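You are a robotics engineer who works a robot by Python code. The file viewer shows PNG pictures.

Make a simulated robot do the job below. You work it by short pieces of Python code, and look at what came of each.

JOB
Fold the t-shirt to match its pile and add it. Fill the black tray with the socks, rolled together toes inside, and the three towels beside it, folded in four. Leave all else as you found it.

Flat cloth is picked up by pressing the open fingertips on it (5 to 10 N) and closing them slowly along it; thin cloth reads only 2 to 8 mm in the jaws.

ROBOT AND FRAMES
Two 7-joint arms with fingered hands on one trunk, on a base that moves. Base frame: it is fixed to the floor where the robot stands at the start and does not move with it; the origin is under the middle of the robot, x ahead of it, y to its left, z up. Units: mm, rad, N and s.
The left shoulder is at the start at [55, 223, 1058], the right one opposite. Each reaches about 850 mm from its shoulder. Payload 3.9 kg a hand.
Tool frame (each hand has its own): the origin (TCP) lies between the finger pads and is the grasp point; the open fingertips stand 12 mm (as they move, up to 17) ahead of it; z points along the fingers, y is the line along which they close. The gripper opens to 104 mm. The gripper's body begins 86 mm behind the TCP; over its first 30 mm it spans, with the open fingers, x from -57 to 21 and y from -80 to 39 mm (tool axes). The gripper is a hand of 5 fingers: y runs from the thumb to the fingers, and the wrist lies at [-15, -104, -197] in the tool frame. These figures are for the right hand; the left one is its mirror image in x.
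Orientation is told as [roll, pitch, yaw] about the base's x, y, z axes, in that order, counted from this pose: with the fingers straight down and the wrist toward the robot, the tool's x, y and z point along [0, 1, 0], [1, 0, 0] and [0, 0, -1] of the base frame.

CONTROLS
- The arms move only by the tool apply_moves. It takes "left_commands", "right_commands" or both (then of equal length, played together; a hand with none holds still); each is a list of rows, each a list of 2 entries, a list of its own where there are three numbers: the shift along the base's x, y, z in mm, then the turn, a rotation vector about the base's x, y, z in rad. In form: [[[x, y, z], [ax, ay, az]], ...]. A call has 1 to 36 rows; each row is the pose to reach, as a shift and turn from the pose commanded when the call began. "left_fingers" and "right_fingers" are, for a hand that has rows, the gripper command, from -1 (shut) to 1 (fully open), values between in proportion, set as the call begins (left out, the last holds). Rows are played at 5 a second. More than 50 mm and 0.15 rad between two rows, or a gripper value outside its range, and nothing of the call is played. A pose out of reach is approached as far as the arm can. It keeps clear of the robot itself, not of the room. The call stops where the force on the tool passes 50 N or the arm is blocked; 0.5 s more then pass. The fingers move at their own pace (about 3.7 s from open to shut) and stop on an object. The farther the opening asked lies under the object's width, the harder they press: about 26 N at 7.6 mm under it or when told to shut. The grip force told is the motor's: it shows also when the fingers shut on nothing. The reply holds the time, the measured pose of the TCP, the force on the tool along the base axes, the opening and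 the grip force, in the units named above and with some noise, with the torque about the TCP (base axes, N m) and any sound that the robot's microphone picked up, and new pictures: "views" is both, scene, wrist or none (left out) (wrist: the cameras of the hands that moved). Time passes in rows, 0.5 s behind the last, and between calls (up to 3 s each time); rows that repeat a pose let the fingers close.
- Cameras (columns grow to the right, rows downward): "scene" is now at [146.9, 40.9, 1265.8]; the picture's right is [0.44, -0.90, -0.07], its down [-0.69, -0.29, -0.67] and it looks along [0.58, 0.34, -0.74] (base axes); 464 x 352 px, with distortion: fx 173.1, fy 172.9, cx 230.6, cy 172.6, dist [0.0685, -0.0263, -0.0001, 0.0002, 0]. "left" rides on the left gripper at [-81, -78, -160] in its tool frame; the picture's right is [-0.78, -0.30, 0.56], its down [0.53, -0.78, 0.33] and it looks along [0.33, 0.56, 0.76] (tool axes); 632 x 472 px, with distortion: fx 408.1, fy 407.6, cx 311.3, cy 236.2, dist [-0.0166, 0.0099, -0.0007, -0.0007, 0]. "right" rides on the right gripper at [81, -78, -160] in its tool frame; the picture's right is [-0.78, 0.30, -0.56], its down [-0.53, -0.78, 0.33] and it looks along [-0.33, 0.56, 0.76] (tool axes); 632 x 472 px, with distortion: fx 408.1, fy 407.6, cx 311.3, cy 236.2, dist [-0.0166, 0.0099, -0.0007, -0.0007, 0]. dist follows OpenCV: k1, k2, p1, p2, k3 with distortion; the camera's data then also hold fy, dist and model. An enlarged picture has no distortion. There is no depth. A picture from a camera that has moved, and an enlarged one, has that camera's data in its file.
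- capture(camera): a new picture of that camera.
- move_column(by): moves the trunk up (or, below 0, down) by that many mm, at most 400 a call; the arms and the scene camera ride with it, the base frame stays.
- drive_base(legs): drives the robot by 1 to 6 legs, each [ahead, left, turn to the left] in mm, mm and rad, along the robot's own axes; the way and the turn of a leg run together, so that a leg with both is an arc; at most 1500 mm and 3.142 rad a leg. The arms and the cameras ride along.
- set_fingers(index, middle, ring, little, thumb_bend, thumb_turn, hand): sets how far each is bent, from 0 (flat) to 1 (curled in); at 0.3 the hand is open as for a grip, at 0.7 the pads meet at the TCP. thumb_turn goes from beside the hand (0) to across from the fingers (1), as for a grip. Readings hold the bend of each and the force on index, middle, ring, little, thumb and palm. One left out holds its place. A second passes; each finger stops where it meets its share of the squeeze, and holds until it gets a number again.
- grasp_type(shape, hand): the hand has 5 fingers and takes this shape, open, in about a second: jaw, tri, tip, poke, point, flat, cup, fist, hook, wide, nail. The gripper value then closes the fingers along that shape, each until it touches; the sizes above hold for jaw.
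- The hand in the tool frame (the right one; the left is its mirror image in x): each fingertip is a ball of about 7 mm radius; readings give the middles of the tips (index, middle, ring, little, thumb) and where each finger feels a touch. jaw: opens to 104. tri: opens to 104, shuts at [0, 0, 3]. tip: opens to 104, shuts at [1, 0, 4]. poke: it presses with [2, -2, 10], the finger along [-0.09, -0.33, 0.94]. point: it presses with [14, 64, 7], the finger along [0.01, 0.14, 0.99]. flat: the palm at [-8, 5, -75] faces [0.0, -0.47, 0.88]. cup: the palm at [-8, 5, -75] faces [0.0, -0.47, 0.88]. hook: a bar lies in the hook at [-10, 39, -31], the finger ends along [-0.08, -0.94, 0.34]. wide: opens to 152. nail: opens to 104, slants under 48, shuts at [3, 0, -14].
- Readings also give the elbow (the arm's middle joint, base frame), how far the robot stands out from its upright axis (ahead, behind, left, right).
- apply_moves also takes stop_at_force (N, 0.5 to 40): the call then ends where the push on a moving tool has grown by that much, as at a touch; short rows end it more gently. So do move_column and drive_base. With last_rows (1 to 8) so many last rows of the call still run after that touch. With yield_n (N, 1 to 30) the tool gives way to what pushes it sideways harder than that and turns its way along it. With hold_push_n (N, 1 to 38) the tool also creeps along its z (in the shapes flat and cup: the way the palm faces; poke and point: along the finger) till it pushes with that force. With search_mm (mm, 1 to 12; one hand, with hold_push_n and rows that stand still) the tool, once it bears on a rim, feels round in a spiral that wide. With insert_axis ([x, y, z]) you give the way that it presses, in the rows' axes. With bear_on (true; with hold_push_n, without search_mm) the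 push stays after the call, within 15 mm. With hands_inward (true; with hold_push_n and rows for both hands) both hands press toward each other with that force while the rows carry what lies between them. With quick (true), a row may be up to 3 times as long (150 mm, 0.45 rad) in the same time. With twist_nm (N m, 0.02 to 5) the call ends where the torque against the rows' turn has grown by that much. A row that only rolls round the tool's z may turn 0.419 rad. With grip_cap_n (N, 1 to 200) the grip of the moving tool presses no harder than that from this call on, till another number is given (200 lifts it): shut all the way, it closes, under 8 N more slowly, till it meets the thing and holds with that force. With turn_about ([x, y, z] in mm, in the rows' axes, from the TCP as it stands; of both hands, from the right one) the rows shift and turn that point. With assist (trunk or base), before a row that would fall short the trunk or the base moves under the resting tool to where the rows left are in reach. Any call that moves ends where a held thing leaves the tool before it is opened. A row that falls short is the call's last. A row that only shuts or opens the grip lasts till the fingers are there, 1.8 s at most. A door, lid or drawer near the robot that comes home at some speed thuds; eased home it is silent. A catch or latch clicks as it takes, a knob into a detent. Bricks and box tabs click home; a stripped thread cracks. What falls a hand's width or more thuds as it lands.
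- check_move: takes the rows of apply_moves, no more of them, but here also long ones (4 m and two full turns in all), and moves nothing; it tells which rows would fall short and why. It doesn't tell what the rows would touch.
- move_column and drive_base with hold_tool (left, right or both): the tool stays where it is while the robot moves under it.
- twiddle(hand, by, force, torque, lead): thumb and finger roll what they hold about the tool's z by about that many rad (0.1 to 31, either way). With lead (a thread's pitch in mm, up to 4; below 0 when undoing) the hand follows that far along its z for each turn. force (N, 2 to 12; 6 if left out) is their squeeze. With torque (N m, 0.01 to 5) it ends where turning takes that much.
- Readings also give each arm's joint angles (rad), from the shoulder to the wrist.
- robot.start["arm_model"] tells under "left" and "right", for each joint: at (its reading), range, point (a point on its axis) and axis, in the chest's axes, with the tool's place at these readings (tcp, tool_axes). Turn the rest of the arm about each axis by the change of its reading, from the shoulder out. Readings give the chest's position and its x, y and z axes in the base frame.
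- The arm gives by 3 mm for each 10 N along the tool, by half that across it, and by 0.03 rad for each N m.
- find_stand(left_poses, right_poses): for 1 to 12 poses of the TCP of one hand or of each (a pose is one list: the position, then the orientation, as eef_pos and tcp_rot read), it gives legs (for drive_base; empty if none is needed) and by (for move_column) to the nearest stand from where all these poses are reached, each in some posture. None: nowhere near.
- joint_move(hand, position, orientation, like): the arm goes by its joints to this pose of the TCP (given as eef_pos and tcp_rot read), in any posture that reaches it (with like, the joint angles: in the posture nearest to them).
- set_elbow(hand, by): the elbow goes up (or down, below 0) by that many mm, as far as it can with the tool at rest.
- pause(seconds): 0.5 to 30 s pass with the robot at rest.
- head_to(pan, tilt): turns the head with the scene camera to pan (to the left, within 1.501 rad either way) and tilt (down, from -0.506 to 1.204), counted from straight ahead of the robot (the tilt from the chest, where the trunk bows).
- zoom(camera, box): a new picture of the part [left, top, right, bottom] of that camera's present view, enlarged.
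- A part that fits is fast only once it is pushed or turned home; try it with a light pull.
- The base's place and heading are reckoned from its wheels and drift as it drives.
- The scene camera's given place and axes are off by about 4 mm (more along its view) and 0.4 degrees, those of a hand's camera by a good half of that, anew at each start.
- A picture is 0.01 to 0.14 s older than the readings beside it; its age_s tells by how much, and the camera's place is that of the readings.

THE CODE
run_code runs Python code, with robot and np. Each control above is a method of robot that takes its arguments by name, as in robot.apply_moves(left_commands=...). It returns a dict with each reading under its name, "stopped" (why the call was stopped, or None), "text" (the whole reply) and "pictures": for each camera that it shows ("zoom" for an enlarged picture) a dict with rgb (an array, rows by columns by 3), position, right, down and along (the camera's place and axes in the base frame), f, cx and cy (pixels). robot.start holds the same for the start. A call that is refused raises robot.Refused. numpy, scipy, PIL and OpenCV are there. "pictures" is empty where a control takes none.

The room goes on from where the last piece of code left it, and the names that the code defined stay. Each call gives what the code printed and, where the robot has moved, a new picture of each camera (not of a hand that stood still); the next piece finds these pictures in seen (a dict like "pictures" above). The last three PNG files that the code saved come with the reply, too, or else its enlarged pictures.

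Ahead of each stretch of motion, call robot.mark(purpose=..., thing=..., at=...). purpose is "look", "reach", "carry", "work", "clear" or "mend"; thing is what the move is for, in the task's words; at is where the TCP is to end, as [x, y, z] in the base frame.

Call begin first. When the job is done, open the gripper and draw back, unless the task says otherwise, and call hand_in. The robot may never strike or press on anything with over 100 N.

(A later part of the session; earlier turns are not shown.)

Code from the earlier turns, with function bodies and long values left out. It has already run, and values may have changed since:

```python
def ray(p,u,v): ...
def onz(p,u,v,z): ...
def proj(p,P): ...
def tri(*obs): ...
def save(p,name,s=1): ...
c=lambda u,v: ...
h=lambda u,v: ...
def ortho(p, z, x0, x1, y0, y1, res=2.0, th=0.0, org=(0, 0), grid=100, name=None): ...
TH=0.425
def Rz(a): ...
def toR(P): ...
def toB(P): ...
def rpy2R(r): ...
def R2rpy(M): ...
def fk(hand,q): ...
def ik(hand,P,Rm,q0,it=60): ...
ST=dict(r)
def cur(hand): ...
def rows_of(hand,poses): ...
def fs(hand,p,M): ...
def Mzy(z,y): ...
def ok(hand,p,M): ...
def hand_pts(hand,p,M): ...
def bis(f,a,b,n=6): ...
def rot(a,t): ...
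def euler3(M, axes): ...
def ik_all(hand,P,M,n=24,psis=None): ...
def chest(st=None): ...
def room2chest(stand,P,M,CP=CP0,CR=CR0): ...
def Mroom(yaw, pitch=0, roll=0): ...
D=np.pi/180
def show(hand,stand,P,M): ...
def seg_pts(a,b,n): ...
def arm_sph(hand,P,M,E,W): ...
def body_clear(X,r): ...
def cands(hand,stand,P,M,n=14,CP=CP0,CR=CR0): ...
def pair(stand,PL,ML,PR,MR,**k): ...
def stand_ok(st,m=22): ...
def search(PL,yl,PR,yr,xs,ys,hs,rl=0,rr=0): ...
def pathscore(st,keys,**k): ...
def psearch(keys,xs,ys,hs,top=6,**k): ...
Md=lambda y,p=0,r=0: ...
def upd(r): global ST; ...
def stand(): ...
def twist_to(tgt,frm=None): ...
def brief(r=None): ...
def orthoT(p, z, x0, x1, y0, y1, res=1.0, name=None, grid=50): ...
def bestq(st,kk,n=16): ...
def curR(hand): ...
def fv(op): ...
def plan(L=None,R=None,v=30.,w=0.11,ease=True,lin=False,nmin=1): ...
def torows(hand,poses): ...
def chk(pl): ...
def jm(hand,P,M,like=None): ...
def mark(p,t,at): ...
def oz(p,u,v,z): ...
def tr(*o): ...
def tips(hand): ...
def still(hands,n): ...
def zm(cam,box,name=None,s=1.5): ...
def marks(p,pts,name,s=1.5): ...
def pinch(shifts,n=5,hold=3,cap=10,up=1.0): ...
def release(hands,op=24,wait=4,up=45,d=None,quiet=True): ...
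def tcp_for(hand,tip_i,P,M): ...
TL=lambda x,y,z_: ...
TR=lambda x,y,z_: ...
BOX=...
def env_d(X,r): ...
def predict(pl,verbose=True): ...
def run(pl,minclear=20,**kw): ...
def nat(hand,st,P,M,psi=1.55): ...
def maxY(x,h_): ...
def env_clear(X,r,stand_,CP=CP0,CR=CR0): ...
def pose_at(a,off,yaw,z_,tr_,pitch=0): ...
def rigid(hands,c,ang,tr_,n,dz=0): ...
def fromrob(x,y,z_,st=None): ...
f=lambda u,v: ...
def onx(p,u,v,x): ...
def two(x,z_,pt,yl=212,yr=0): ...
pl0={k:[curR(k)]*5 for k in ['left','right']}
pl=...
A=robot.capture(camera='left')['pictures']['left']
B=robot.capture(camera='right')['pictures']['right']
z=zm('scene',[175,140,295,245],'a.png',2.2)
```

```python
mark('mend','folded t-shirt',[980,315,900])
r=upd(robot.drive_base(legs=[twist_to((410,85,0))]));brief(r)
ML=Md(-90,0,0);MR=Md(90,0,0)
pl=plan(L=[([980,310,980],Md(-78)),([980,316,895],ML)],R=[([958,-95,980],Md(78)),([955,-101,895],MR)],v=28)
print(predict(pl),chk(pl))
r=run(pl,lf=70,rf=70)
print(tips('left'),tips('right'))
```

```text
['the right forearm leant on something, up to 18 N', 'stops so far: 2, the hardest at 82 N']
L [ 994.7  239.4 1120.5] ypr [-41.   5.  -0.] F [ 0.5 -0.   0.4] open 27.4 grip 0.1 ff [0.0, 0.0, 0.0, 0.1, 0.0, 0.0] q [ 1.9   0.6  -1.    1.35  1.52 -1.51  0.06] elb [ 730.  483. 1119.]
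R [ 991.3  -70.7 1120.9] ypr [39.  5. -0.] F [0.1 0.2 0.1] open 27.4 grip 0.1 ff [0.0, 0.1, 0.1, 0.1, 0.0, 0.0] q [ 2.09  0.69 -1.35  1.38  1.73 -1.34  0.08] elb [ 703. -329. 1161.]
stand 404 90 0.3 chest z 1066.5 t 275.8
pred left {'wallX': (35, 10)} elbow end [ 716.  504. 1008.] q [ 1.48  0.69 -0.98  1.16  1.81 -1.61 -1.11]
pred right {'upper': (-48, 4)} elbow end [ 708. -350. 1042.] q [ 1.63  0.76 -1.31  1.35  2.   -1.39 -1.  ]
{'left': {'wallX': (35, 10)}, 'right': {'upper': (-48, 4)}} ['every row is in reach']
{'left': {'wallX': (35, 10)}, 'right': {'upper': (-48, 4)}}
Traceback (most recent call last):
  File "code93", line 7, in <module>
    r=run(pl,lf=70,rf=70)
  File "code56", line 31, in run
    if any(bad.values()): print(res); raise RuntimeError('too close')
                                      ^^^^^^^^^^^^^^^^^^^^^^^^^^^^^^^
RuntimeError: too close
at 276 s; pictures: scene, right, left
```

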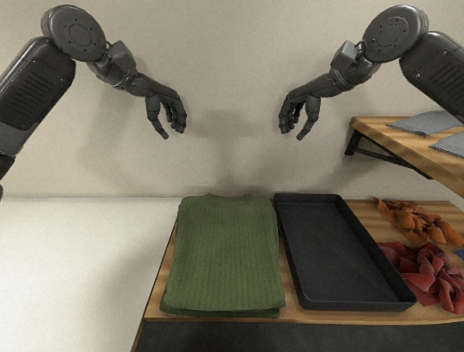

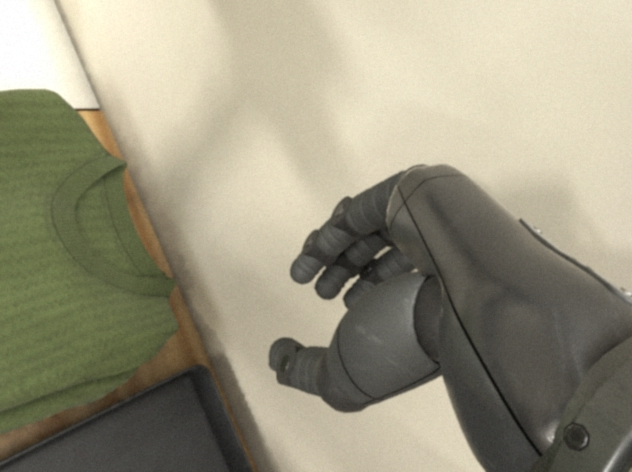

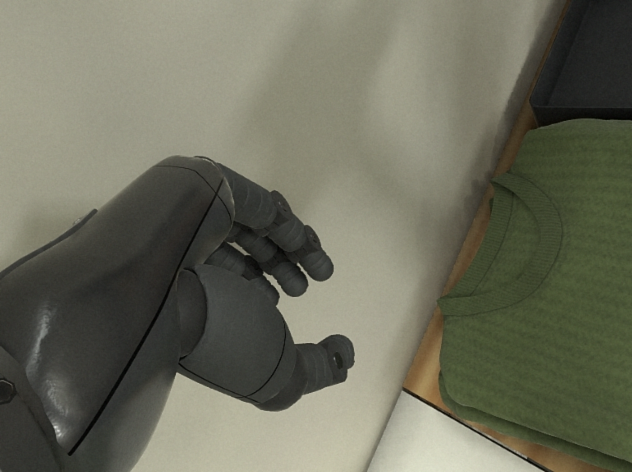

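```python
BOX['upper']=([750,-745,1103],[1085,-256,1131]);BOX['bracket']=([860,-312,1010],[1085,-274,1105]);BOX['bracket2']=([860,-725,1010],[1085,-685,1105])
BOX['pile']=([705,-50,800],[1070,265,858]);BOX['tray']=([715,-320,800],[1065,-70,860])
def spheres_now():
    CPc,CRc=chest();out={}
    for k in ['left','right']:
        q=np.array(ST[k+'_joint angles']);t_,Mm,pts,_=fk(k,q)
        X,r=arm_sph(k,t_,Mm,pts[3],pts[5]);r=r.copy();r[:12]=np.r_[[60]*6,[52]*6]
        X=np.vstack([X,(X[:11]+X[1:12])/2]);r=np.r_[r,r[:11]]
        out[k]=(toR(X@CRc.T+CPc),r)
    return out
def drive_clear(legs):
    s=np.array(stand());sp=spheres_now();worst={}
    loc={k:((X-[s[0],s[1],0])@Rz(s[2]),r) for k,(X,r) in sp.items()}
    loc['torso']=(np.array([[x,y,793.] for x in (-150,-60,25) for y in (-95,0,95)]+[[x,y,z_] for x in (-90,0,90) for y in (-120,0,120) for z_ in (ST['chest position'][2]-150,ST['chest position'][2]+35)]),np.r_[[30]*9,[38]*18])
    for leg in legs:
        n=30
        for i in range(n):
            th=s[2]+leg[2]/n/2; s=s+np.r_[(Rz(th)@[leg[0]/n,leg[1]/n,0])[:2],leg[2]/n]
            for k,(X,r) in loc.items():
                for n_,d in env_d(X@Rz(s[2]).T+[s[0],s[1],0],r).items():
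                    if d<worst.get((k,n_),(999,))[0]: worst[(k,n_)]=(round(d),i)
    return {k:v for k,v in worst.items() if v[0]<50}
def drive(tgts,minclear=15,quiet=False,**kw):
    if not isinstance(tgts,list): tgts=[tgts]
    legs=[];s=stand()
    for t in tgts:
        t=(t[0],t[1],t[2]*D);legs.append(twist_to(t,s));s=t
    c_=drive_clear(legs)
    if c_: print('drive clearance',c_)
    if minclear is not None and any(v[0]<minclear for v in c_.values()): raise RuntimeError('drive too close')
    r=upd(robot.drive_base(legs=legs,**kw))
    if not quiet: brief(r)
    return r
r=drive((312,98,0),minclear=None)
ML=Md(-88,0,12);MR=Md(85,0,-12)
pl=plan(L=[([940,290,980],Md(-70,0,8)),([975,316,895],ML)],R=[([900,-70,980],Md(65,0,-10)),([948,-101,895],MR)],v=28)
print(predict(pl),chk(pl))
```

```text
drive clearance {('left', 'wallX'): (37, 0), ('right', 'wallX'): (40, 0), ('right', 'upper'): (-3, 0)}
['the right forearm leant on something, up to 13 N', 'stops so far: 2, the hardest at 82 N']
L [ 907.   245.4 1119.3] ypr [-41.   5.  -0.] F [0.7 0.5 0. ] open 27.4 grip 0.0 ff [0.0, 0.0, 0.1, 0.0, 0.0, 0.0] q [ 1.9   0.6  -1.    1.35  1.52 -1.51  0.06] elb [ 641.  490. 1119.]
R [ 901.6  -64.8 1119.7] ypr [39.  5.  0.] F [-0.5  0.4 -0.3] open 27.4 grip 0.0 ff [0.1, 0.0, 0.1, 0.1, 0.1, 0.1] q [ 2.1   0.69 -1.35  1.38  1.73 -1.34  0.08] elb [ 610. -321. 1161.]
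stand 313 99 -0.4 chest z 1066.2 t 277.6
pred left {} elbow end [ 655.  475. 1020.] q [ 1.55  0.56 -1.    0.91  1.71 -1.45 -1.31]
pred right {'upper': (-33, 7), 'bracket': (0, 10)} elbow end [ 636. -318. 1046.] q [ 1.66  0.67 -1.33  1.16  1.91 -1.24 -1.13]
{'left': {}, 'right': {'upper': (-33, 7), 'bracket': (0, 10)}} ['every row is in reach']
at 278 s; pictures: scene, right, left
```

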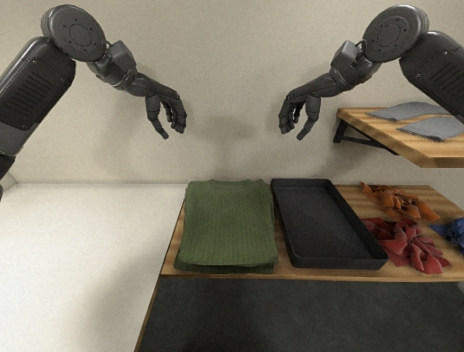

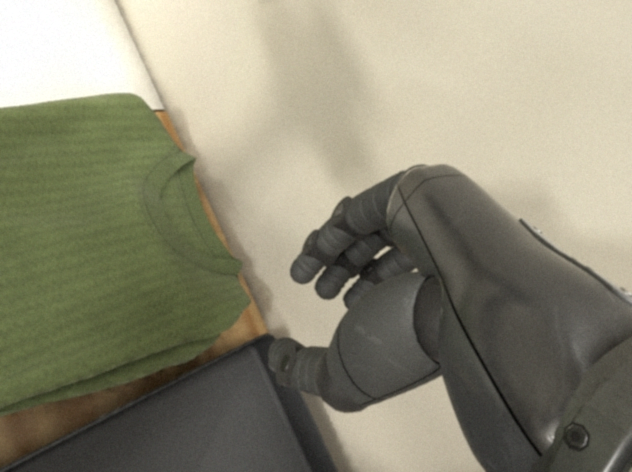

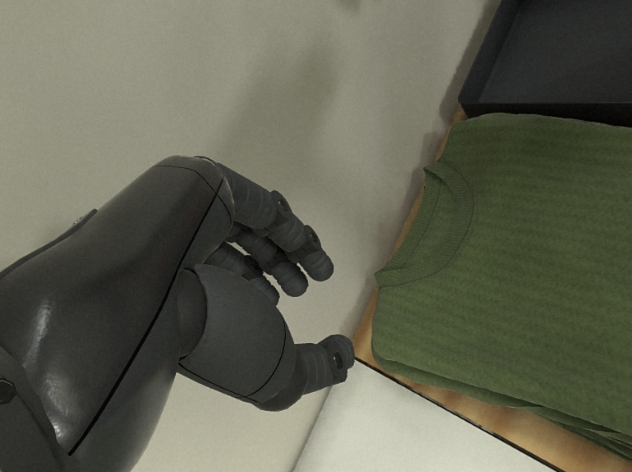

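```python
upd(robot.grasp_type(shape='flat',hand='left'));upd(robot.grasp_type(shape='flat',hand='right'))
def Mflat(f,n):
    f=np.array(f,float);f/=np.linalg.norm(f);n=np.array(n,float);n-=f*(n@f);n/=np.linalg.norm(n)
    ft=np.array([0,0.882,0.471]);nt=np.array([0,-0.471,0.882])
    return np.stack([np.cross(f,n),f,n],1)@np.stack([np.cross(ft,nt),ft,nt],1).T
ML=Mflat([1,-0.0,-0.9],[0,-1,-0.15]);MR=Mflat([1,0.03,-0.9],[0,1,-0.15])
TL=lambda x,y,z_:tcp_for('left',2,[x,y,z_],ML)
TR=lambda x,y,z_:tcp_for('right',2,[x,y,z_],MR)
print((TR(985,-55,815)+np.array(ST['right_fingertips'])@MR.T).round(0))
print((TL(1005,278,815)+np.array(ST['left_fingertips'])@ML.T).round(0))
pl=plan(L=[(TL(960,270,1000),ML),(TL(1005,278,885),ML)],R=[(TR(930,-20,1000),MR),(TR(985,-55,885),MR)],v=28)
print(predict(pl),chk(pl))
```

```text
[[1013.  -52.  847.]
 [1004.  -49.  824.]
 [ 985.  -55.  815.]
 [ 951.  -59.  815.]
 [1000.  -51.  904.]]
[[1033.  274.  849.]
 [1027.  276.  825.]
 [1005.  278.  815.]
 [ 972.  281.  815.]
 [1019.  271.  903.]]
pred left {} elbow end [612. 527. 987.] q [ 1.39  0.75 -1.03  1.64  1.14 -1.03  2.09]
pred right {'upper': (9, 22)} elbow end [ 611. -349. 1066.] q [ 1.75  0.8  -1.56  1.72  1.24 -0.77  2.33]
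{'left': {}, 'right': {'upper': (9, 22)}} ['every row is in reach']
at 279 s; pictures: scene, right, left
```

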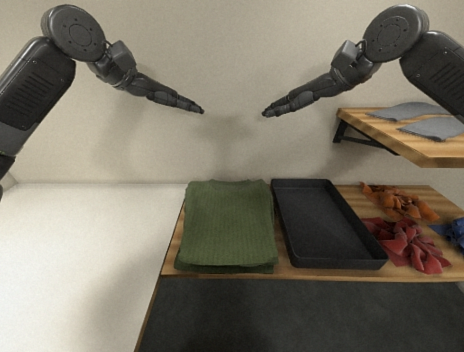

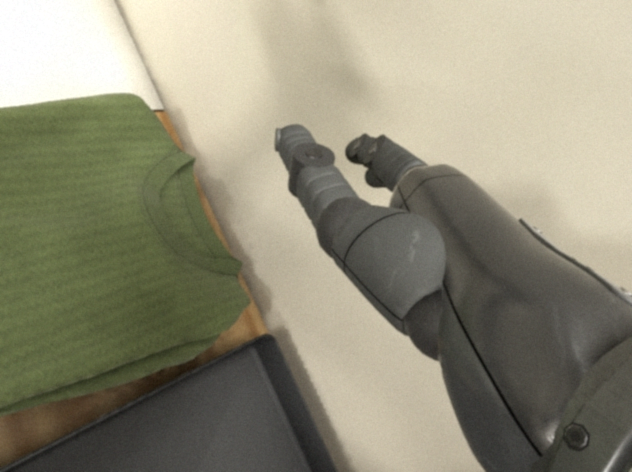

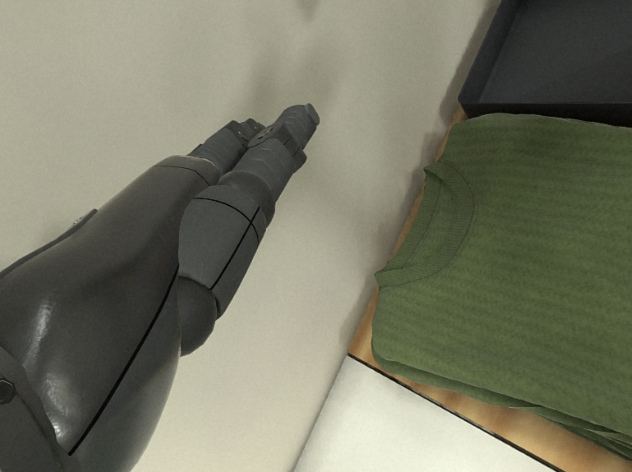

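```python
for st in [(313,99,0),(250,108,0),(220,108,0)]:
    print(st,[nat('right',st,TR(x,y,z_),MR)['env'] for x,y,z_ in [(960,-35,940),(985,-55,885),(985,-55,815)]],nat('left',st,TL(1005,278,815),ML))
```

```text
(313, 99, 0) [('upper', 17), ('upper', 9), ('upper', 54)] {'mg': np.float64(0.75), 'q4': np.float64(1.63), 'body': 146, 'env': ('pile', 77), 'E': [609.0, 543.0, 1027.0]}
(250, 108, 0) [('upper', 38), ('upper', 27), ('tray', 64)] {'mg': np.float64(0.99), 'q4': np.float64(1.31), 'body': 128, 'env': ('pile', 77), 'E': [581.0, 508.0, 1027.0]}
(220, 108, 0) [('upper', 48), ('upper', 37), ('tray', 64)] {'mg': np.float64(0.95), 'q4': np.float64(1.13), 'body': 119, 'env': ('pile', 77), 'E': [565.0, 483.0, 1028.0]}
at 279 s; pictures: none, as the robot has not moved
```

```python
mark('mend','folded t-shirt',TL(1005,278,885))
r=drive((232,108,0),quiet=True)
pl=plan(L=[(TL(950,270,1000),ML),(TL(1005,280,885),ML)],R=[(TR(920,-20,1000),MR),(TR(985,-54,885),MR)],v=30)
print(predict(pl))
r=run(pl)
z=zm('scene',[160,140,310,260],'a.png',2.2)
```

```text
pred left {} elbow end [572. 478. 996.] q [ 1.47  0.52 -1.03  1.22  1.21 -0.99  1.84]
pred right {'upper': (37, 22)} elbow end [ 566. -297. 1060.] q [ 1.73  0.64 -1.52  1.34  1.44 -0.74  2.01]
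{'left': {}, 'right': {'upper': (37, 22)}}
["left joints allow a turn about the tool's z of: [0.873, -0.873]", "right joints allow a turn about the tool's z of: [1.047, -2.269]", 'stops so far: 2, the hardest at 82 N']
L [964.7 210.  953.3] ypr [ 34. -33. -62.] F [ 0.6 -0.5  0. ] open 95.8 grip 0.0 ff [0.0, 0.1, 0.0, 0.0, 0.0, 0.1] q [ 1.46  0.52 -1.02  1.23  1.2  -0.99  1.84] elb [570. 480. 997.]
R [944.2  14.6 954.1] ypr [-33. -34.  63.] F [-1.2 -0.2 -1.7] open 0.0 grip 0.1 ff [0.0, 0.0, 0.0, 0.1, 0.0, 0.0] q [ 1.72  0.64 -1.51  1.35  1.43 -0.74  2.01] elb [ 562. -296. 1062.]
stand 231 106 0.0 chest z 1067.0 t 286.6
at 287 s; pictures: scene, right, left, a.png
```

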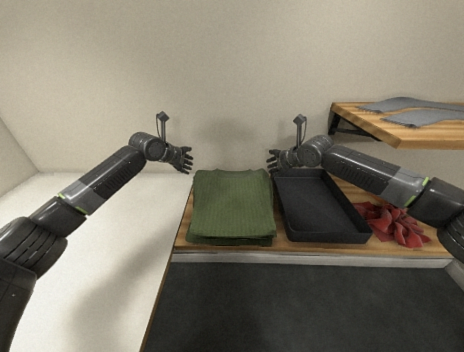

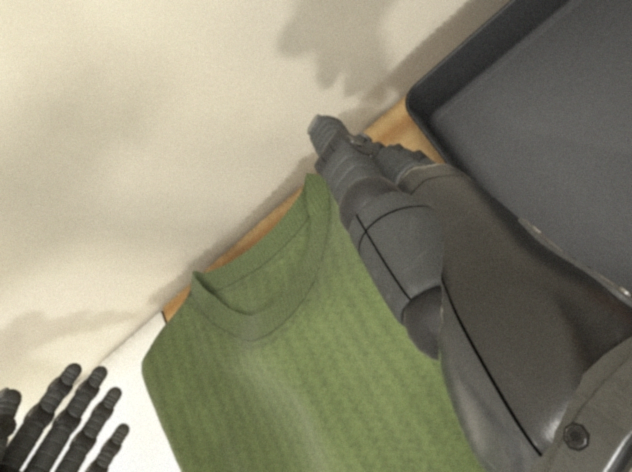

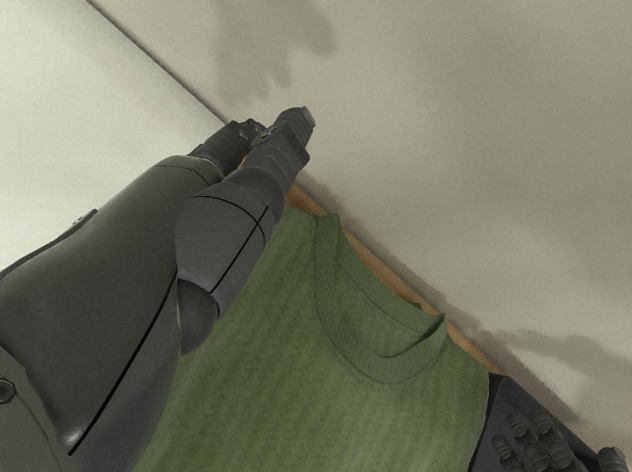

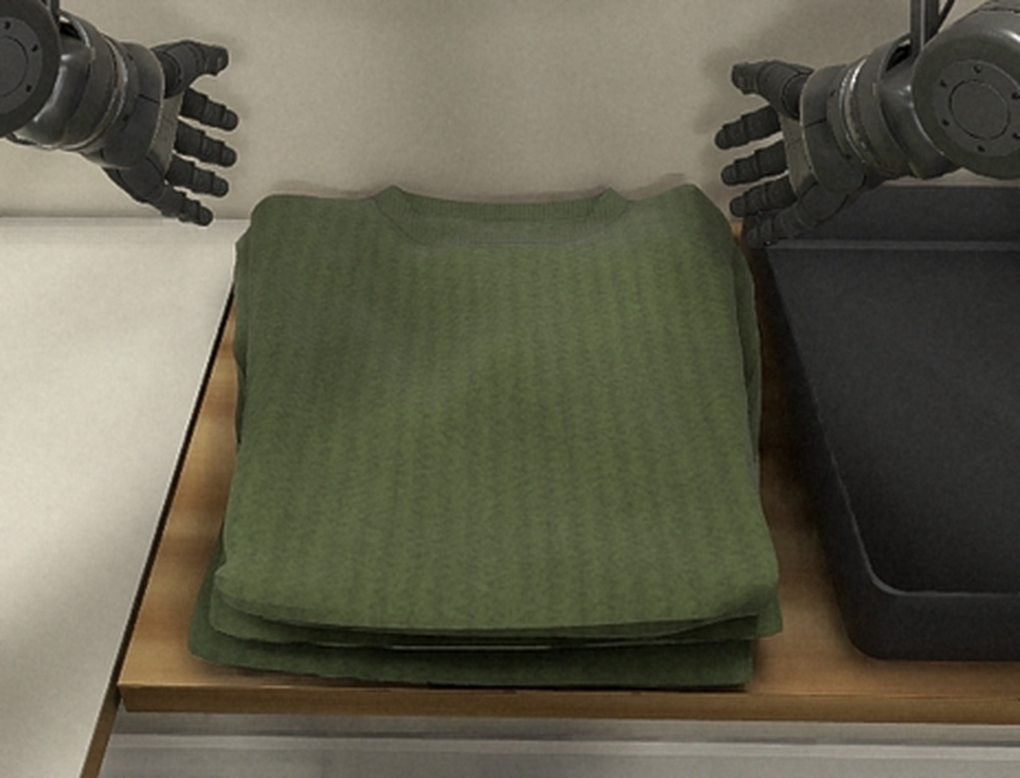

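```python
mark('mend','folded t-shirt',TL(1005,250,818))
pl=plan(L=[(TL(1005,278,850),ML),(TL(1005,271,819),ML),(TL(1005,249,817),ML)],R=[(TR(985,-53,850),MR),(TR(985,-49,819),MR),(TR(985,-31,817),MR)],v=6,lin=True)
r=run(pl,stop_at_force=7)
z=zm('scene',[160,140,310,260],'a.png',2.2)
```

```text
STOPPED stopped in row 17 (right hand): the force on the tool changed by as much as was asked; the commanded pose now lies on the row's line, as far along as the tool got
["left joints allow a turn about the tool's z of: [0.873, -0.873]", "right joints allow a turn about the tool's z of: [1.222, -2.094]", 'stops so far: 2, the hardest at 82 N', "stopped in row 17 (right hand): the force on the tool changed by as much as was asked; the commanded pose now lies on the row's line, as far along as the tool got"]
L [967.5 187.7 884.3] ypr [ 36. -33. -61.] F [0.9 4.6 0.4] open 95.8 grip 0.1 ff [0.1, 0.0, 0.0, 0.0, 0.0, 0.0] q [ 1.36  0.47 -1.05  1.22  1.07 -0.9   1.91] elb [568. 464. 962.]
R [947.1  27.3 886.6] ypr [-35. -34.  62.] F [-0.  -6.6 -1.3] open 0.0 grip 0.1 ff [0.0, 0.1, 0.0, 0.1, 0.1, 0.0] q [ 1.63  0.6  -1.57  1.33  1.3  -0.65  2.11] elb [ 568. -285. 1034.]
stand 231 106 0.0 chest z 1065.2 t 291.5
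at 291 s; pictures: scene, right, left, a.png
```

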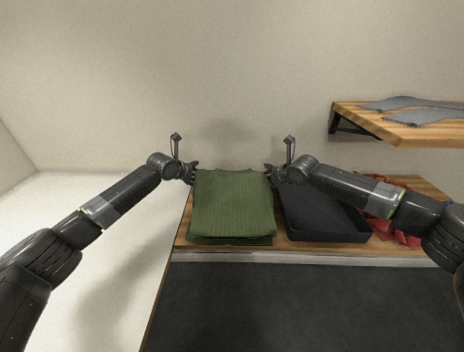

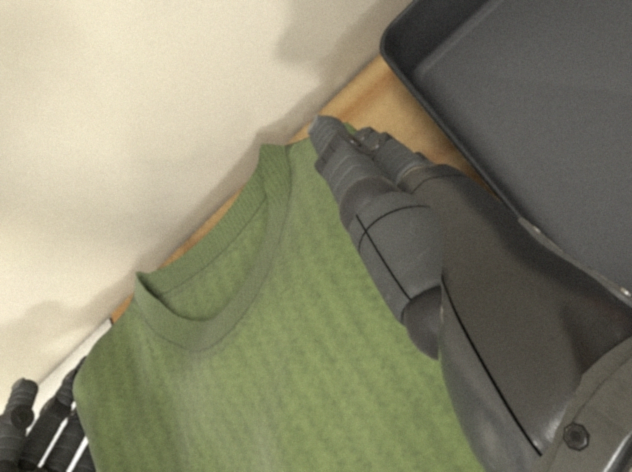

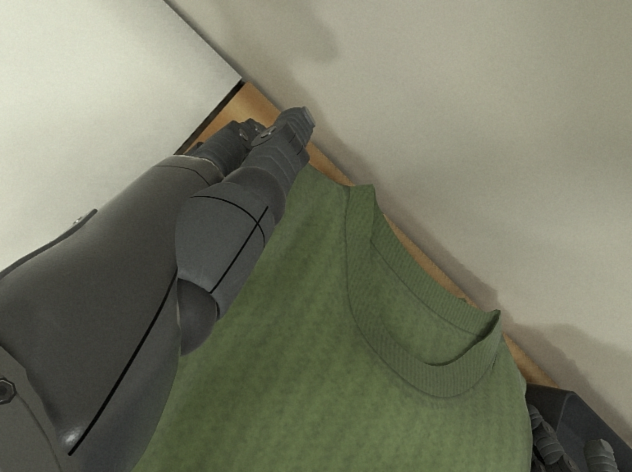

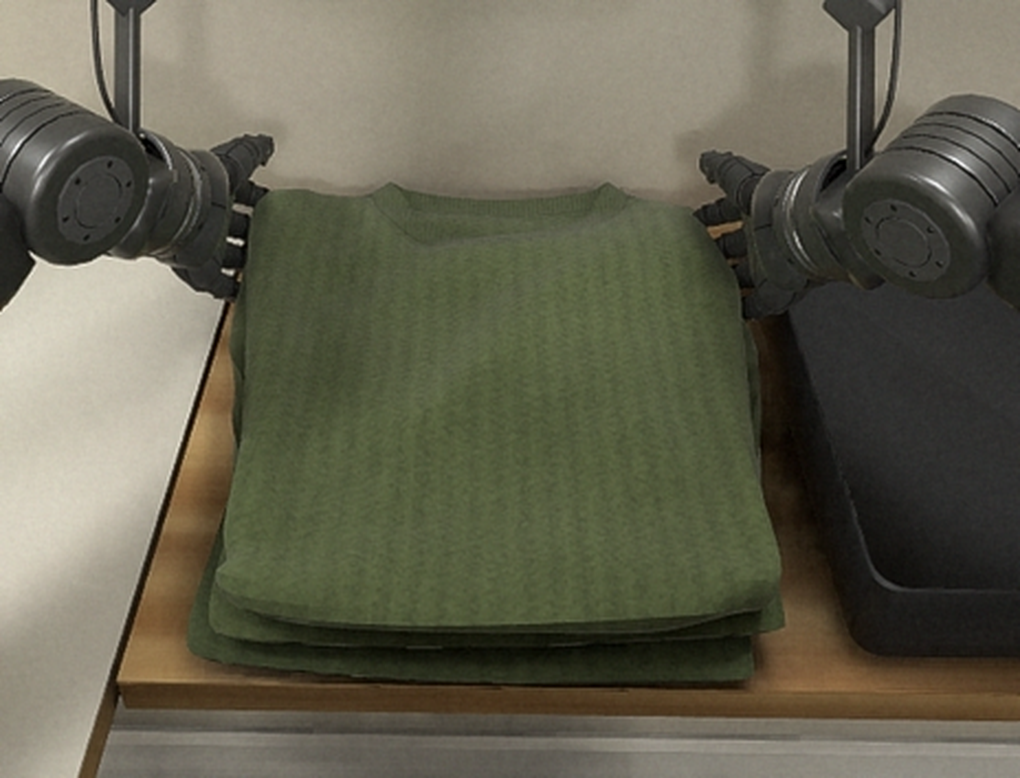

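```python
print(tips('left')[:4],tips('right')[:4])
mark('clear','folded t-shirt',TL(960,285,930))
pl=plan(L=[(TL(1003,280,820),ML),(TL(990,285,880),ML),(TL(940,285,960),ML)],R=[(TR(983,-53,822),MR),(TR(970,-53,880),MR),(TR(900,-35,960),MR)],v=18,lin=True)
r=run(pl)
z=zm('scene',[160,140,310,260],'a.png',2.2)
ortho(z,845,660,1120,-110,330,res=0.6,th=TH,name='b.png',grid=50);
```

```text
[[1032.8  254.9  851.8]
 [1027.4  258.5  826.1]
 [1004.8  259.8  817.4]
 [ 971.7  262.1  817.9]] [[1013.8  -37.4  851.9]
 [1006.7  -40.8  827.3]
 [ 985.1  -40.5  818.4]
 [ 952.2  -45.5  818.3]]
["left joints allow a turn about the tool's z of: [1.047, -1.396]", "right joints allow a turn about the tool's z of: [1.92, -6.283]", 'stops so far: 2, the hardest at 82 N']
L [ 900.3  211.4 1029.6] ypr [ 33. -34. -63.] F [ 0.8 -0.7  0.1] open 95.8 grip 0.1 ff [0.0, 0.0, 0.1, 0.0, 0.0, 0.0] q [ 1.52  0.64 -0.95  1.52  1.22 -1.18  2.02] elb [ 553.  515. 1017.]
R [ 858.2   34.8 1030. ] ypr [-31. -35.  64.] F [-1.2 -0.2 -2.1] open 95.8 grip 0.0 ff [0.0, 0.0, 0.1, 0.0, 0.0, 0.0] q [ 1.86  0.78 -1.47  1.71  1.38 -0.9   2.28] elb [ 533. -331. 1095.]
stand 231 106 0.0 chest z 1065.9 t 294.6
at 295 s; pictures: scene, right, left, a.png, b.png
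```

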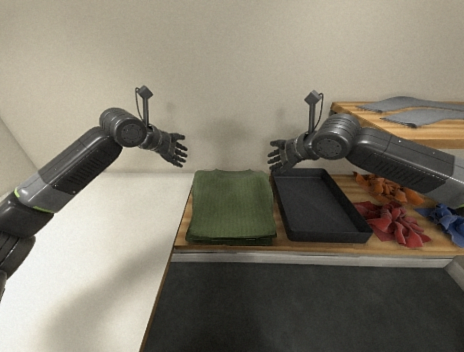

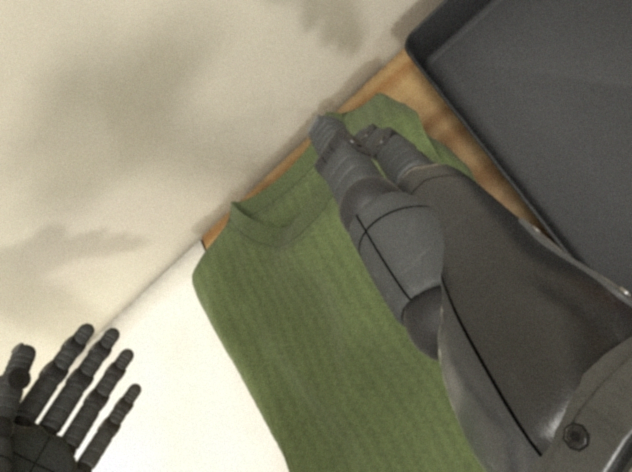

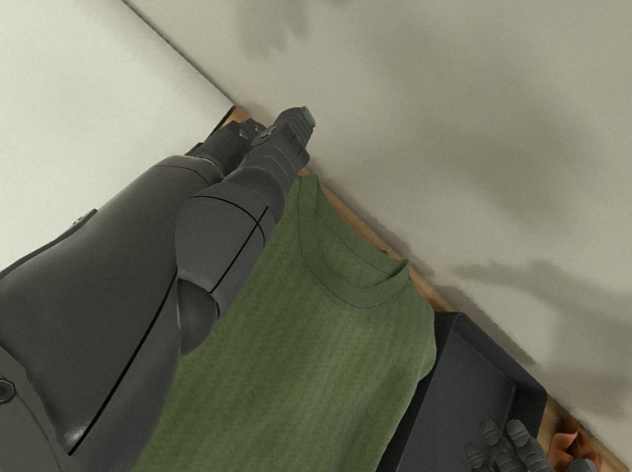

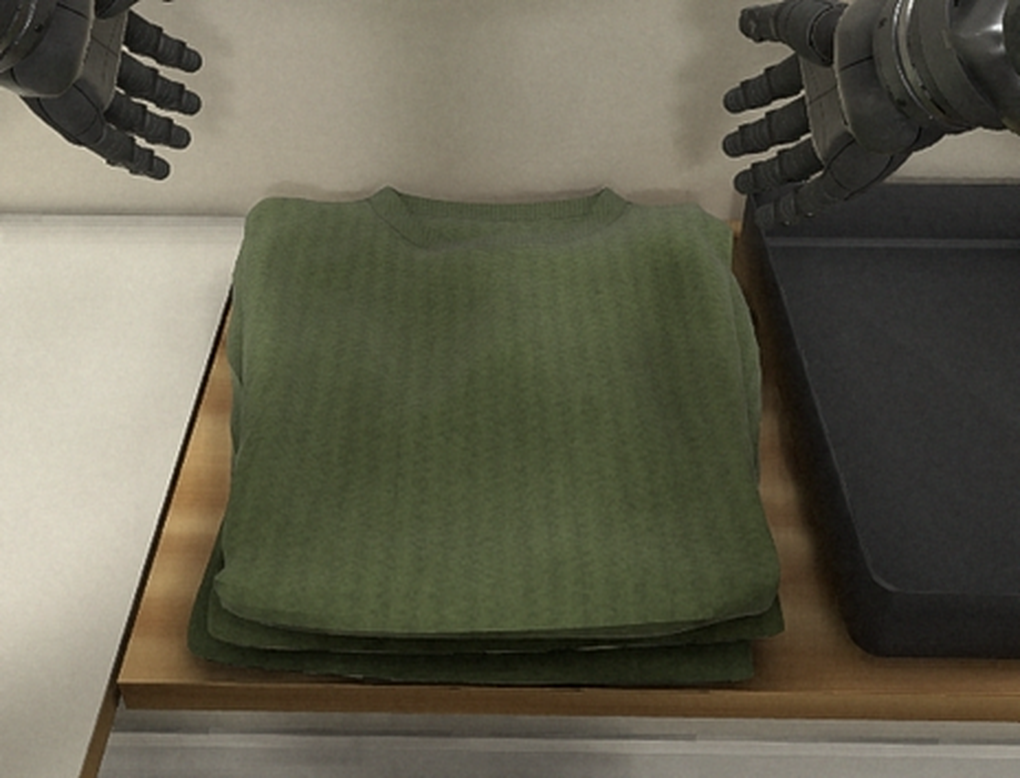

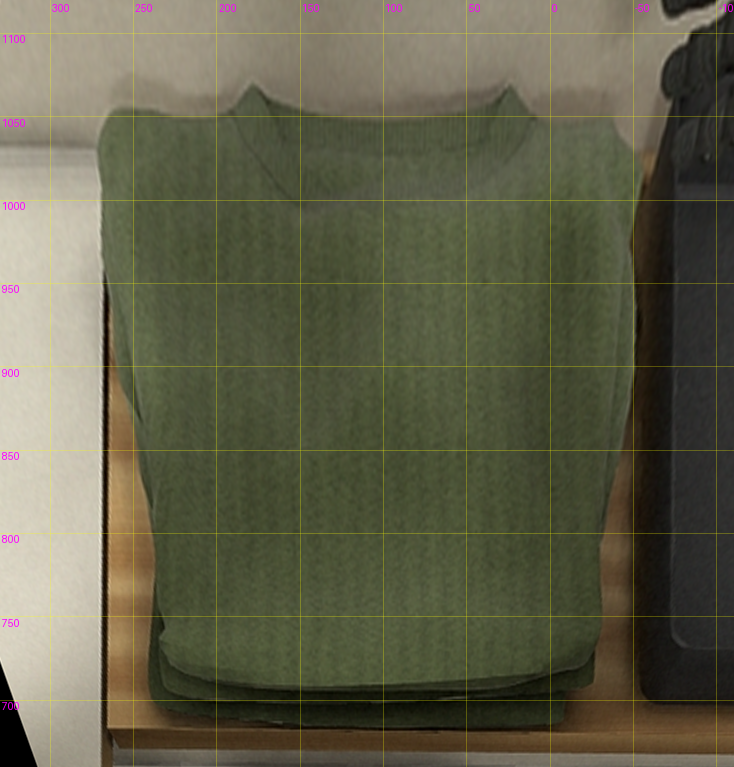

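```python
ML=Mflat([1,-0.05,-0.75],[0,-1,-0.3]);MR=Mflat([1,0.05,-0.75],[0,1,-0.3])
print((TR(990,-55,836)+np.array(ST['right_fingertips'])@MR.T).round(0))
mark('mend','folded t-shirt',TL(1000,232,837))
pl=plan(L=[(TL(985,290,880),ML),(TL(1000,284,838),ML)],R=[(TR(970,-56,880),MR),(TR(990,-55,838),MR)],v=20,lin=True)
print(predict(pl))
r=run(pl,quiet=True)
pl=plan(L=[(TL(1000,232,837),ML)],R=[(TR(990,-12,837),MR)],v=5,lin=True)
r=run(pl,stop_at_force=8)
z=zm('scene',[160,140,310,260],'a.png',2.2)
```

```text
[[1013.  -44.  871.]
 [1010.  -49.  847.]
 [ 990.  -55.  836.]
 [ 957.  -61.  834.]
 [ 994.  -40.  922.]]
pred left {} elbow end [554. 492. 962.] q [ 1.33  0.57 -1.01  1.29  1.18 -0.87  1.67]
pred right {'upper': (47, 5)} elbow end [ 562. -301. 1035.] q [ 1.64  0.65 -1.56  1.37  1.34 -0.62  1.91]
{'left': {}, 'right': {'upper': (47, 5)}}
STOPPED stopped in row 11 (right hand): the force on the tool changed by as much as was asked; the commanded pose now lies on the row's line, as far along as the tool got
["left joints allow a turn about the tool's z of: [0.698, -1.047]", "right joints allow a turn about the tool's z of: [1.222, -1.92]", 'stops so far: 2, the hardest at 82 N', "stopped in row 11 (right hand): the force on the tool changed by as much as was asked; the commanded pose now lies on the row's line, as far along as the tool got"]
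L [950.6 182.3 897.6] ypr [ 30. -26. -60.] F [-0.8  5.3  1.6] open 95.8 grip 0.1 ff [0.0, 0.0, 0.1, 0.0, 0.0, 0.0] q [ 1.35  0.5  -1.03  1.3   1.06 -0.9   1.79] elb [563. 474. 962.]
R [939.6  37.7 896.7] ypr [-30. -26.  60.] F [-1.  -5.6 -1.4] open 95.8 grip 0.0 ff [0.1, 0.1, 0.1, 0.0, 0.0, 0.1] q [ 1.64  0.6  -1.56  1.37  1.24 -0.65  2.02] elb [ 568. -285. 1037.]
stand 231 106 0.0 chest z 1066.1 t 299.8
at 300 s; pictures: scene, right, left, a.png
```

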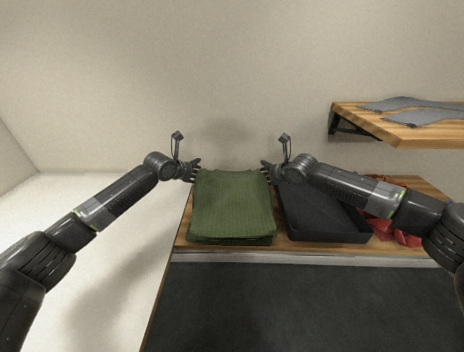

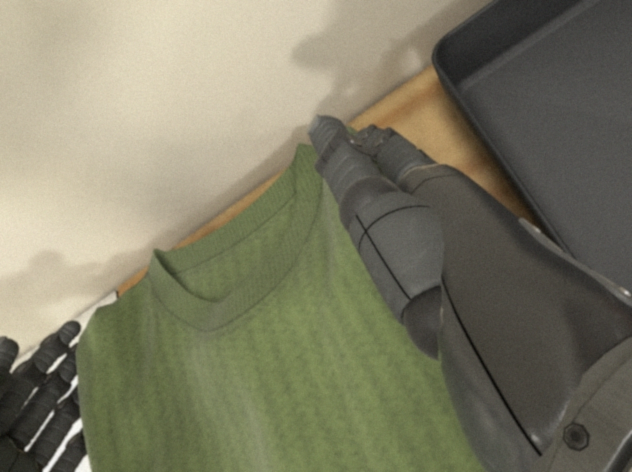

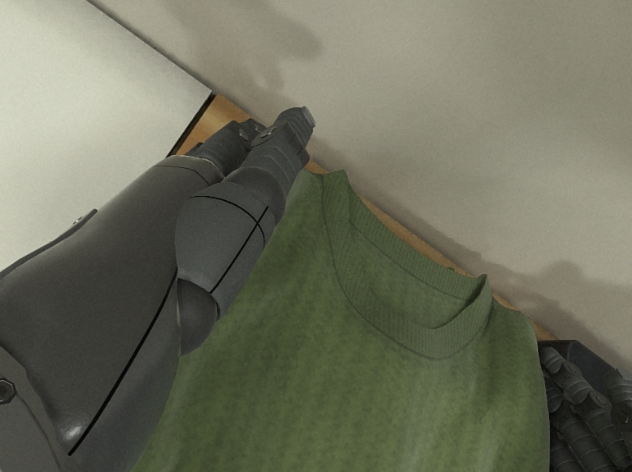

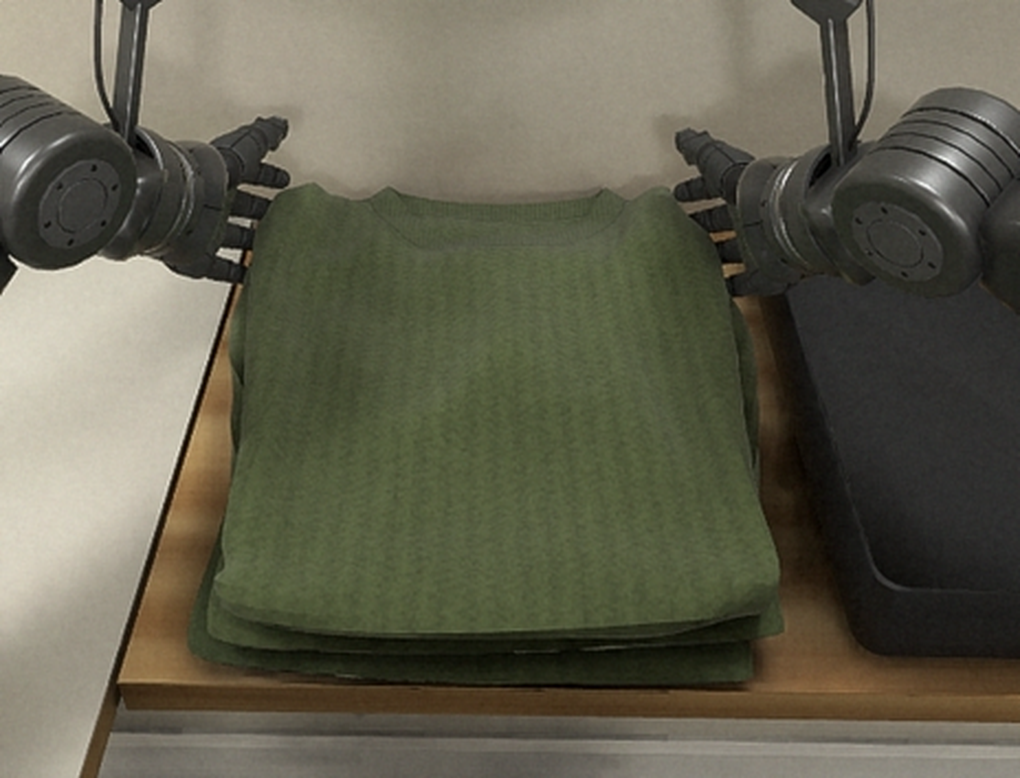

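```python
print(tips('left')[:4],tips('right')[:4])
p1,M1=curR('left');p2,M2=curR('right')
pl=plan(L=[(p1+[0,-2,8],M1),(p1+[0,-16,9],M1)],R=[(p2+[0,2,8],M2),(p2+[0,16,9],M2)],v=4,lin=True)
r=run(pl,stop_at_force=8)
p1,M1=curR('left');p2,M2=curR('right')
mark('clear','folded t-shirt',p1+[-60,50,120])
pl=plan(L=[(p1+[0,28,10],M1),(p1+[-10,45,50],M1),(p1+[-60,50,120],M1)],R=[(p2+[0,-26,10],M2),(p2+[-10,-36,50],M2),(p2+[-90,-30,120],M2)],v=18,lin=True)
r=run(pl,quiet=True)
z=zm('scene',[160,140,310,260],'a.png',2.2)
ortho(z,845,660,1120,-110,330,res=0.6,th=TH,name='b.png',grid=50);
```

```text
[[1025.5  243.8  876.5]
 [1021.7  250.5  852. ]
 [1003.   256.1  840.3]
 [ 967.7  260.6  837.8]] [[1014.5  -23.7  873.7]
 [1010.7  -28.8  849.4]
 [ 992.1  -35.5  839.8]
 [ 958.4  -39.1  836.6]]
["left joints allow a turn about the tool's z of: [0.698, -1.047]", "right joints allow a turn about the tool's z of: [1.222, -1.92]", 'stops so far: 2, the hardest at 82 N']
L [948.5 162.1 906.6] ypr [ 29. -27. -61.] F [0.6 0.3 2.6] open 95.8 grip 0.0 ff [0.0, 0.0, 0.0, 0.0, 0.0, 0.0] q [ 1.36  0.47 -1.03  1.29  1.06 -0.91  1.8 ] elb [569. 464. 963.]
R [937.7  56.6 905.9] ypr [-29. -27.  61.] F [-0.8 -2.3 -0.8] open 95.8 grip 0.0 ff [0.0, 0.1, 0.1, 1.0, 0.1, 0.1] q [ 1.65  0.57 -1.54  1.36  1.24 -0.66  2.04] elb [ 573. -276. 1039.]
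stand 231 106 0.0 chest z 1066.2 t 302.1
at 306 s; pictures: scene, right, left, a.png, b.png
```

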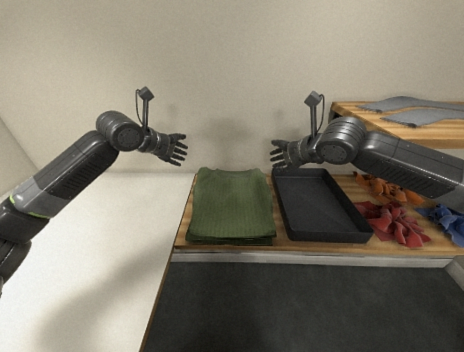

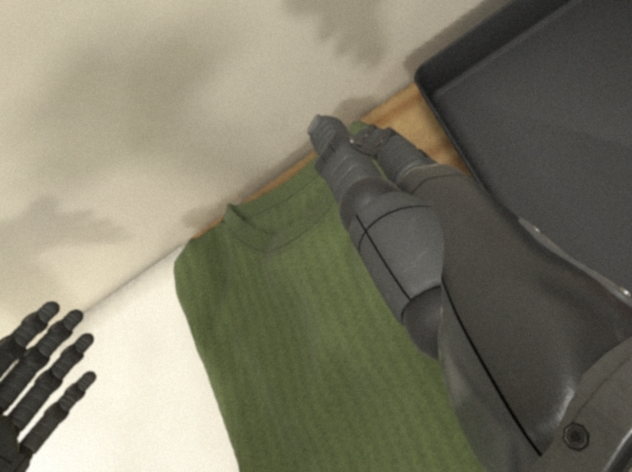

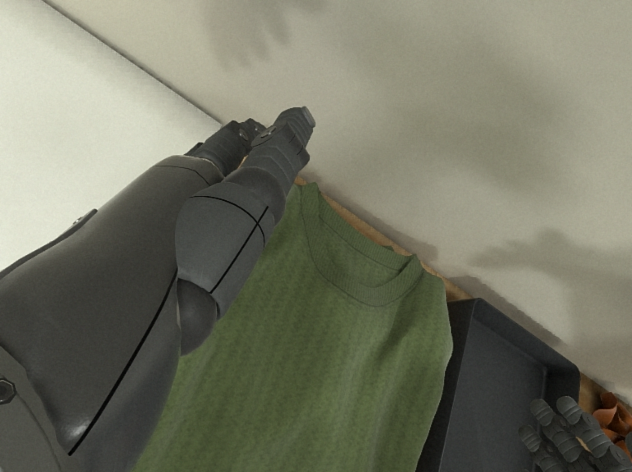

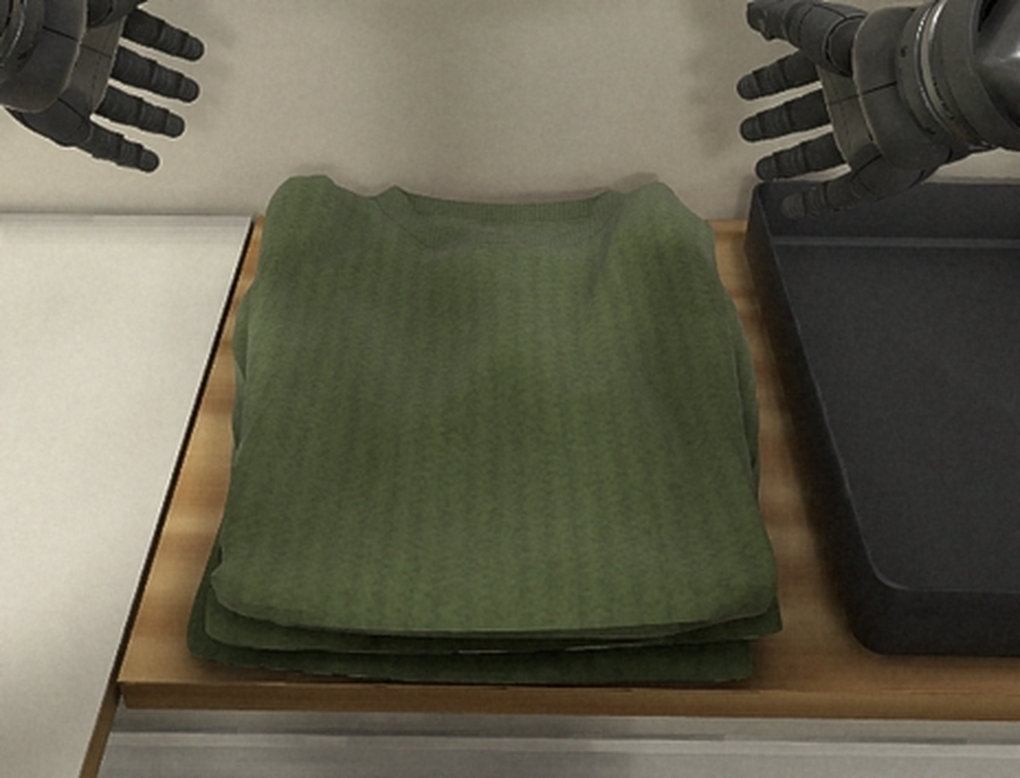

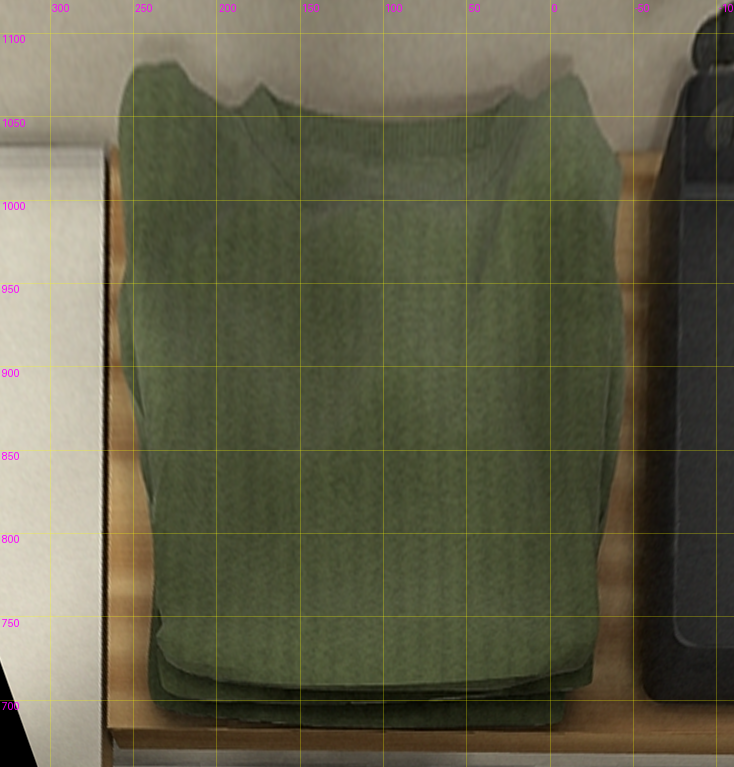

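```python
BOX['pile']=([705,-45,800],[1070,260,872])
pl=plan(L=[([800,240,1080],Md(-35,10))],R=[([740,-20,1090],Md(35,10))],v=30,w=0.13)
print(predict(pl),chk(pl))
mark('reach','socks',[740,-20,1300])
upd(robot.grasp_type(shape='jaw',hand='left'));upd(robot.grasp_type(shape='jaw',hand='right'))
r=run(pl,lf=40,rf=40,quiet=True)
for k,(X,r_) in spheres_now().items():
    print(k,[min(env_d(X+[0,0,dz],r_).items(),key=lambda t:t[1]) for dz in (0,70,140,210)])
```

```text
pred left {} elbow end [ 544.  531. 1087.] q [ 1.79  0.72 -1.01  1.67  1.41 -1.38  0.33]
pred right {} elbow end [ 496. -356. 1155.] q [ 2.15  0.87 -1.43  1.88  1.61 -1.19  0.51]
{'left': {}, 'right': {}} ['every row is in reach']
left [('pile', np.float64(188.77053713700343)), ('wallX', np.float64(234.7712503958021)), ('wallX', np.float64(234.7712503958021)), ('wallX', np.float64(234.7712503958021))]
right [('upper', np.float64(145.94936508618773)), ('upper', np.float64(186.1582515668656)), ('upper', np.float64(213.4939198486227)), ('upper', np.float64(253.05513513133064))]
at 312 s; pictures: scene, right, left
```

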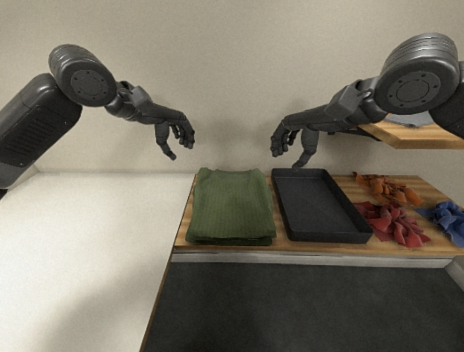

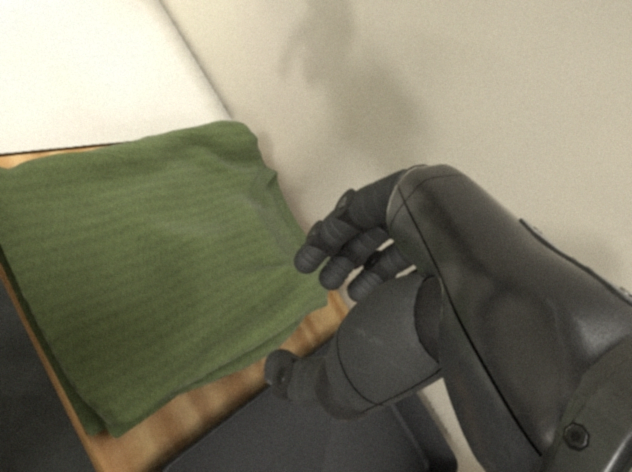

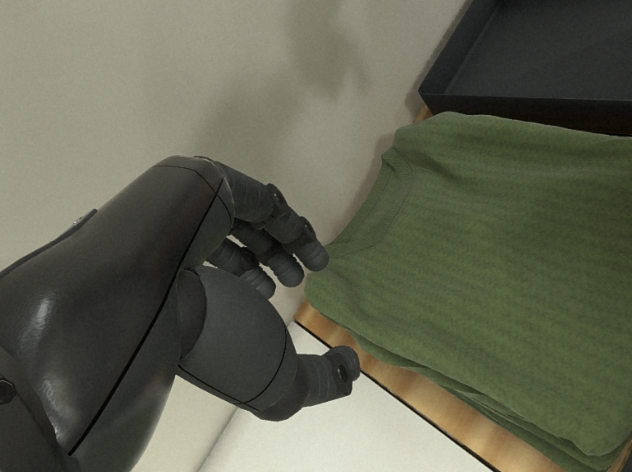

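```python
r=upd(robot.move_column(by=205));print(ST['chest position'],ST['chest axes'],ST['stands out'],ST['trunk travel left (down, up)']);brief(r)
mark('reach','socks',[940,-620,1295])
r=drive((430,-490,0))
r=upd(robot.head_to(pan=0.0,tilt=0.62))
S=r['pictures']['scene']
z=zm('scene',[130,110,340,260],'a.png',2)
ortho(z,1132,720,1110,-780,-220,res=0.6,th=TH,name='b.png',grid=50);
```

```text
[143.3, 181.1, 1275.4] [[0.909, 0.4167, -0.0025], [-0.4167, 0.9091, 0.0002], [0.0023, 0.0009, 1.0]] [630.0, 300.0, 460.0, 500.0] [-389.0, 2.0]
['stops so far: 2, the hardest at 82 N']
L [ 800.3  239.6 1284.3] ypr [-35.  10.   0.] F [0.1 0.  0.1] open 41.1 grip 0.1 ff [0.0, 0.0, 0.0, 0.1, 0.1, 0.0] q [ 1.45  0.52 -0.73  1.5   1.19 -1.52  0.16] elb [ 530.  483. 1257.]
R [ 740.3  -20.1 1294.5] ypr [35. 10.  0.] F [-0.1  0.4 -0.1] open 40.7 grip 0.1 ff [0.1, 0.0, 0.0, 0.1, 0.0, 0.0] q [ 1.57  0.7  -0.92  1.74  1.36 -1.46  0.38] elb [ 505. -315. 1288.]
stand 231 106 0.0 chest z 1275.4 t 315.2
drive clearance {('left', 'wallX'): (36, 29)}
['stops so far: 2, the hardest at 82 N']
L [1002.3 -339.7 1284.8] ypr [-35.  10.   0.] F [ 0.3 -0.3 -0.1] open 41.1 grip 0.1 ff [0.1, 0.0, 0.1, 0.0, 0.0, 0.1] q [ 1.46  0.52 -0.73  1.49  1.2  -1.52  0.16] elb [ 733.  -96. 1257.]
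R [ 942.6 -599.5 1294.7] ypr [35. 10.  0.] F [-0.   0.2 -0.2] open 40.7 grip 0.1 ff [0.1, 0.0, 0.0, 0.0, 0.0, 0.0] q [ 1.57  0.7  -0.92  1.74  1.36 -1.46  0.38] elb [ 706. -894. 1289.]
stand 436 -474 0.3 chest z 1275.4 t 319.3
at 320 s; pictures: scene, right, left, a.png, b.png
```

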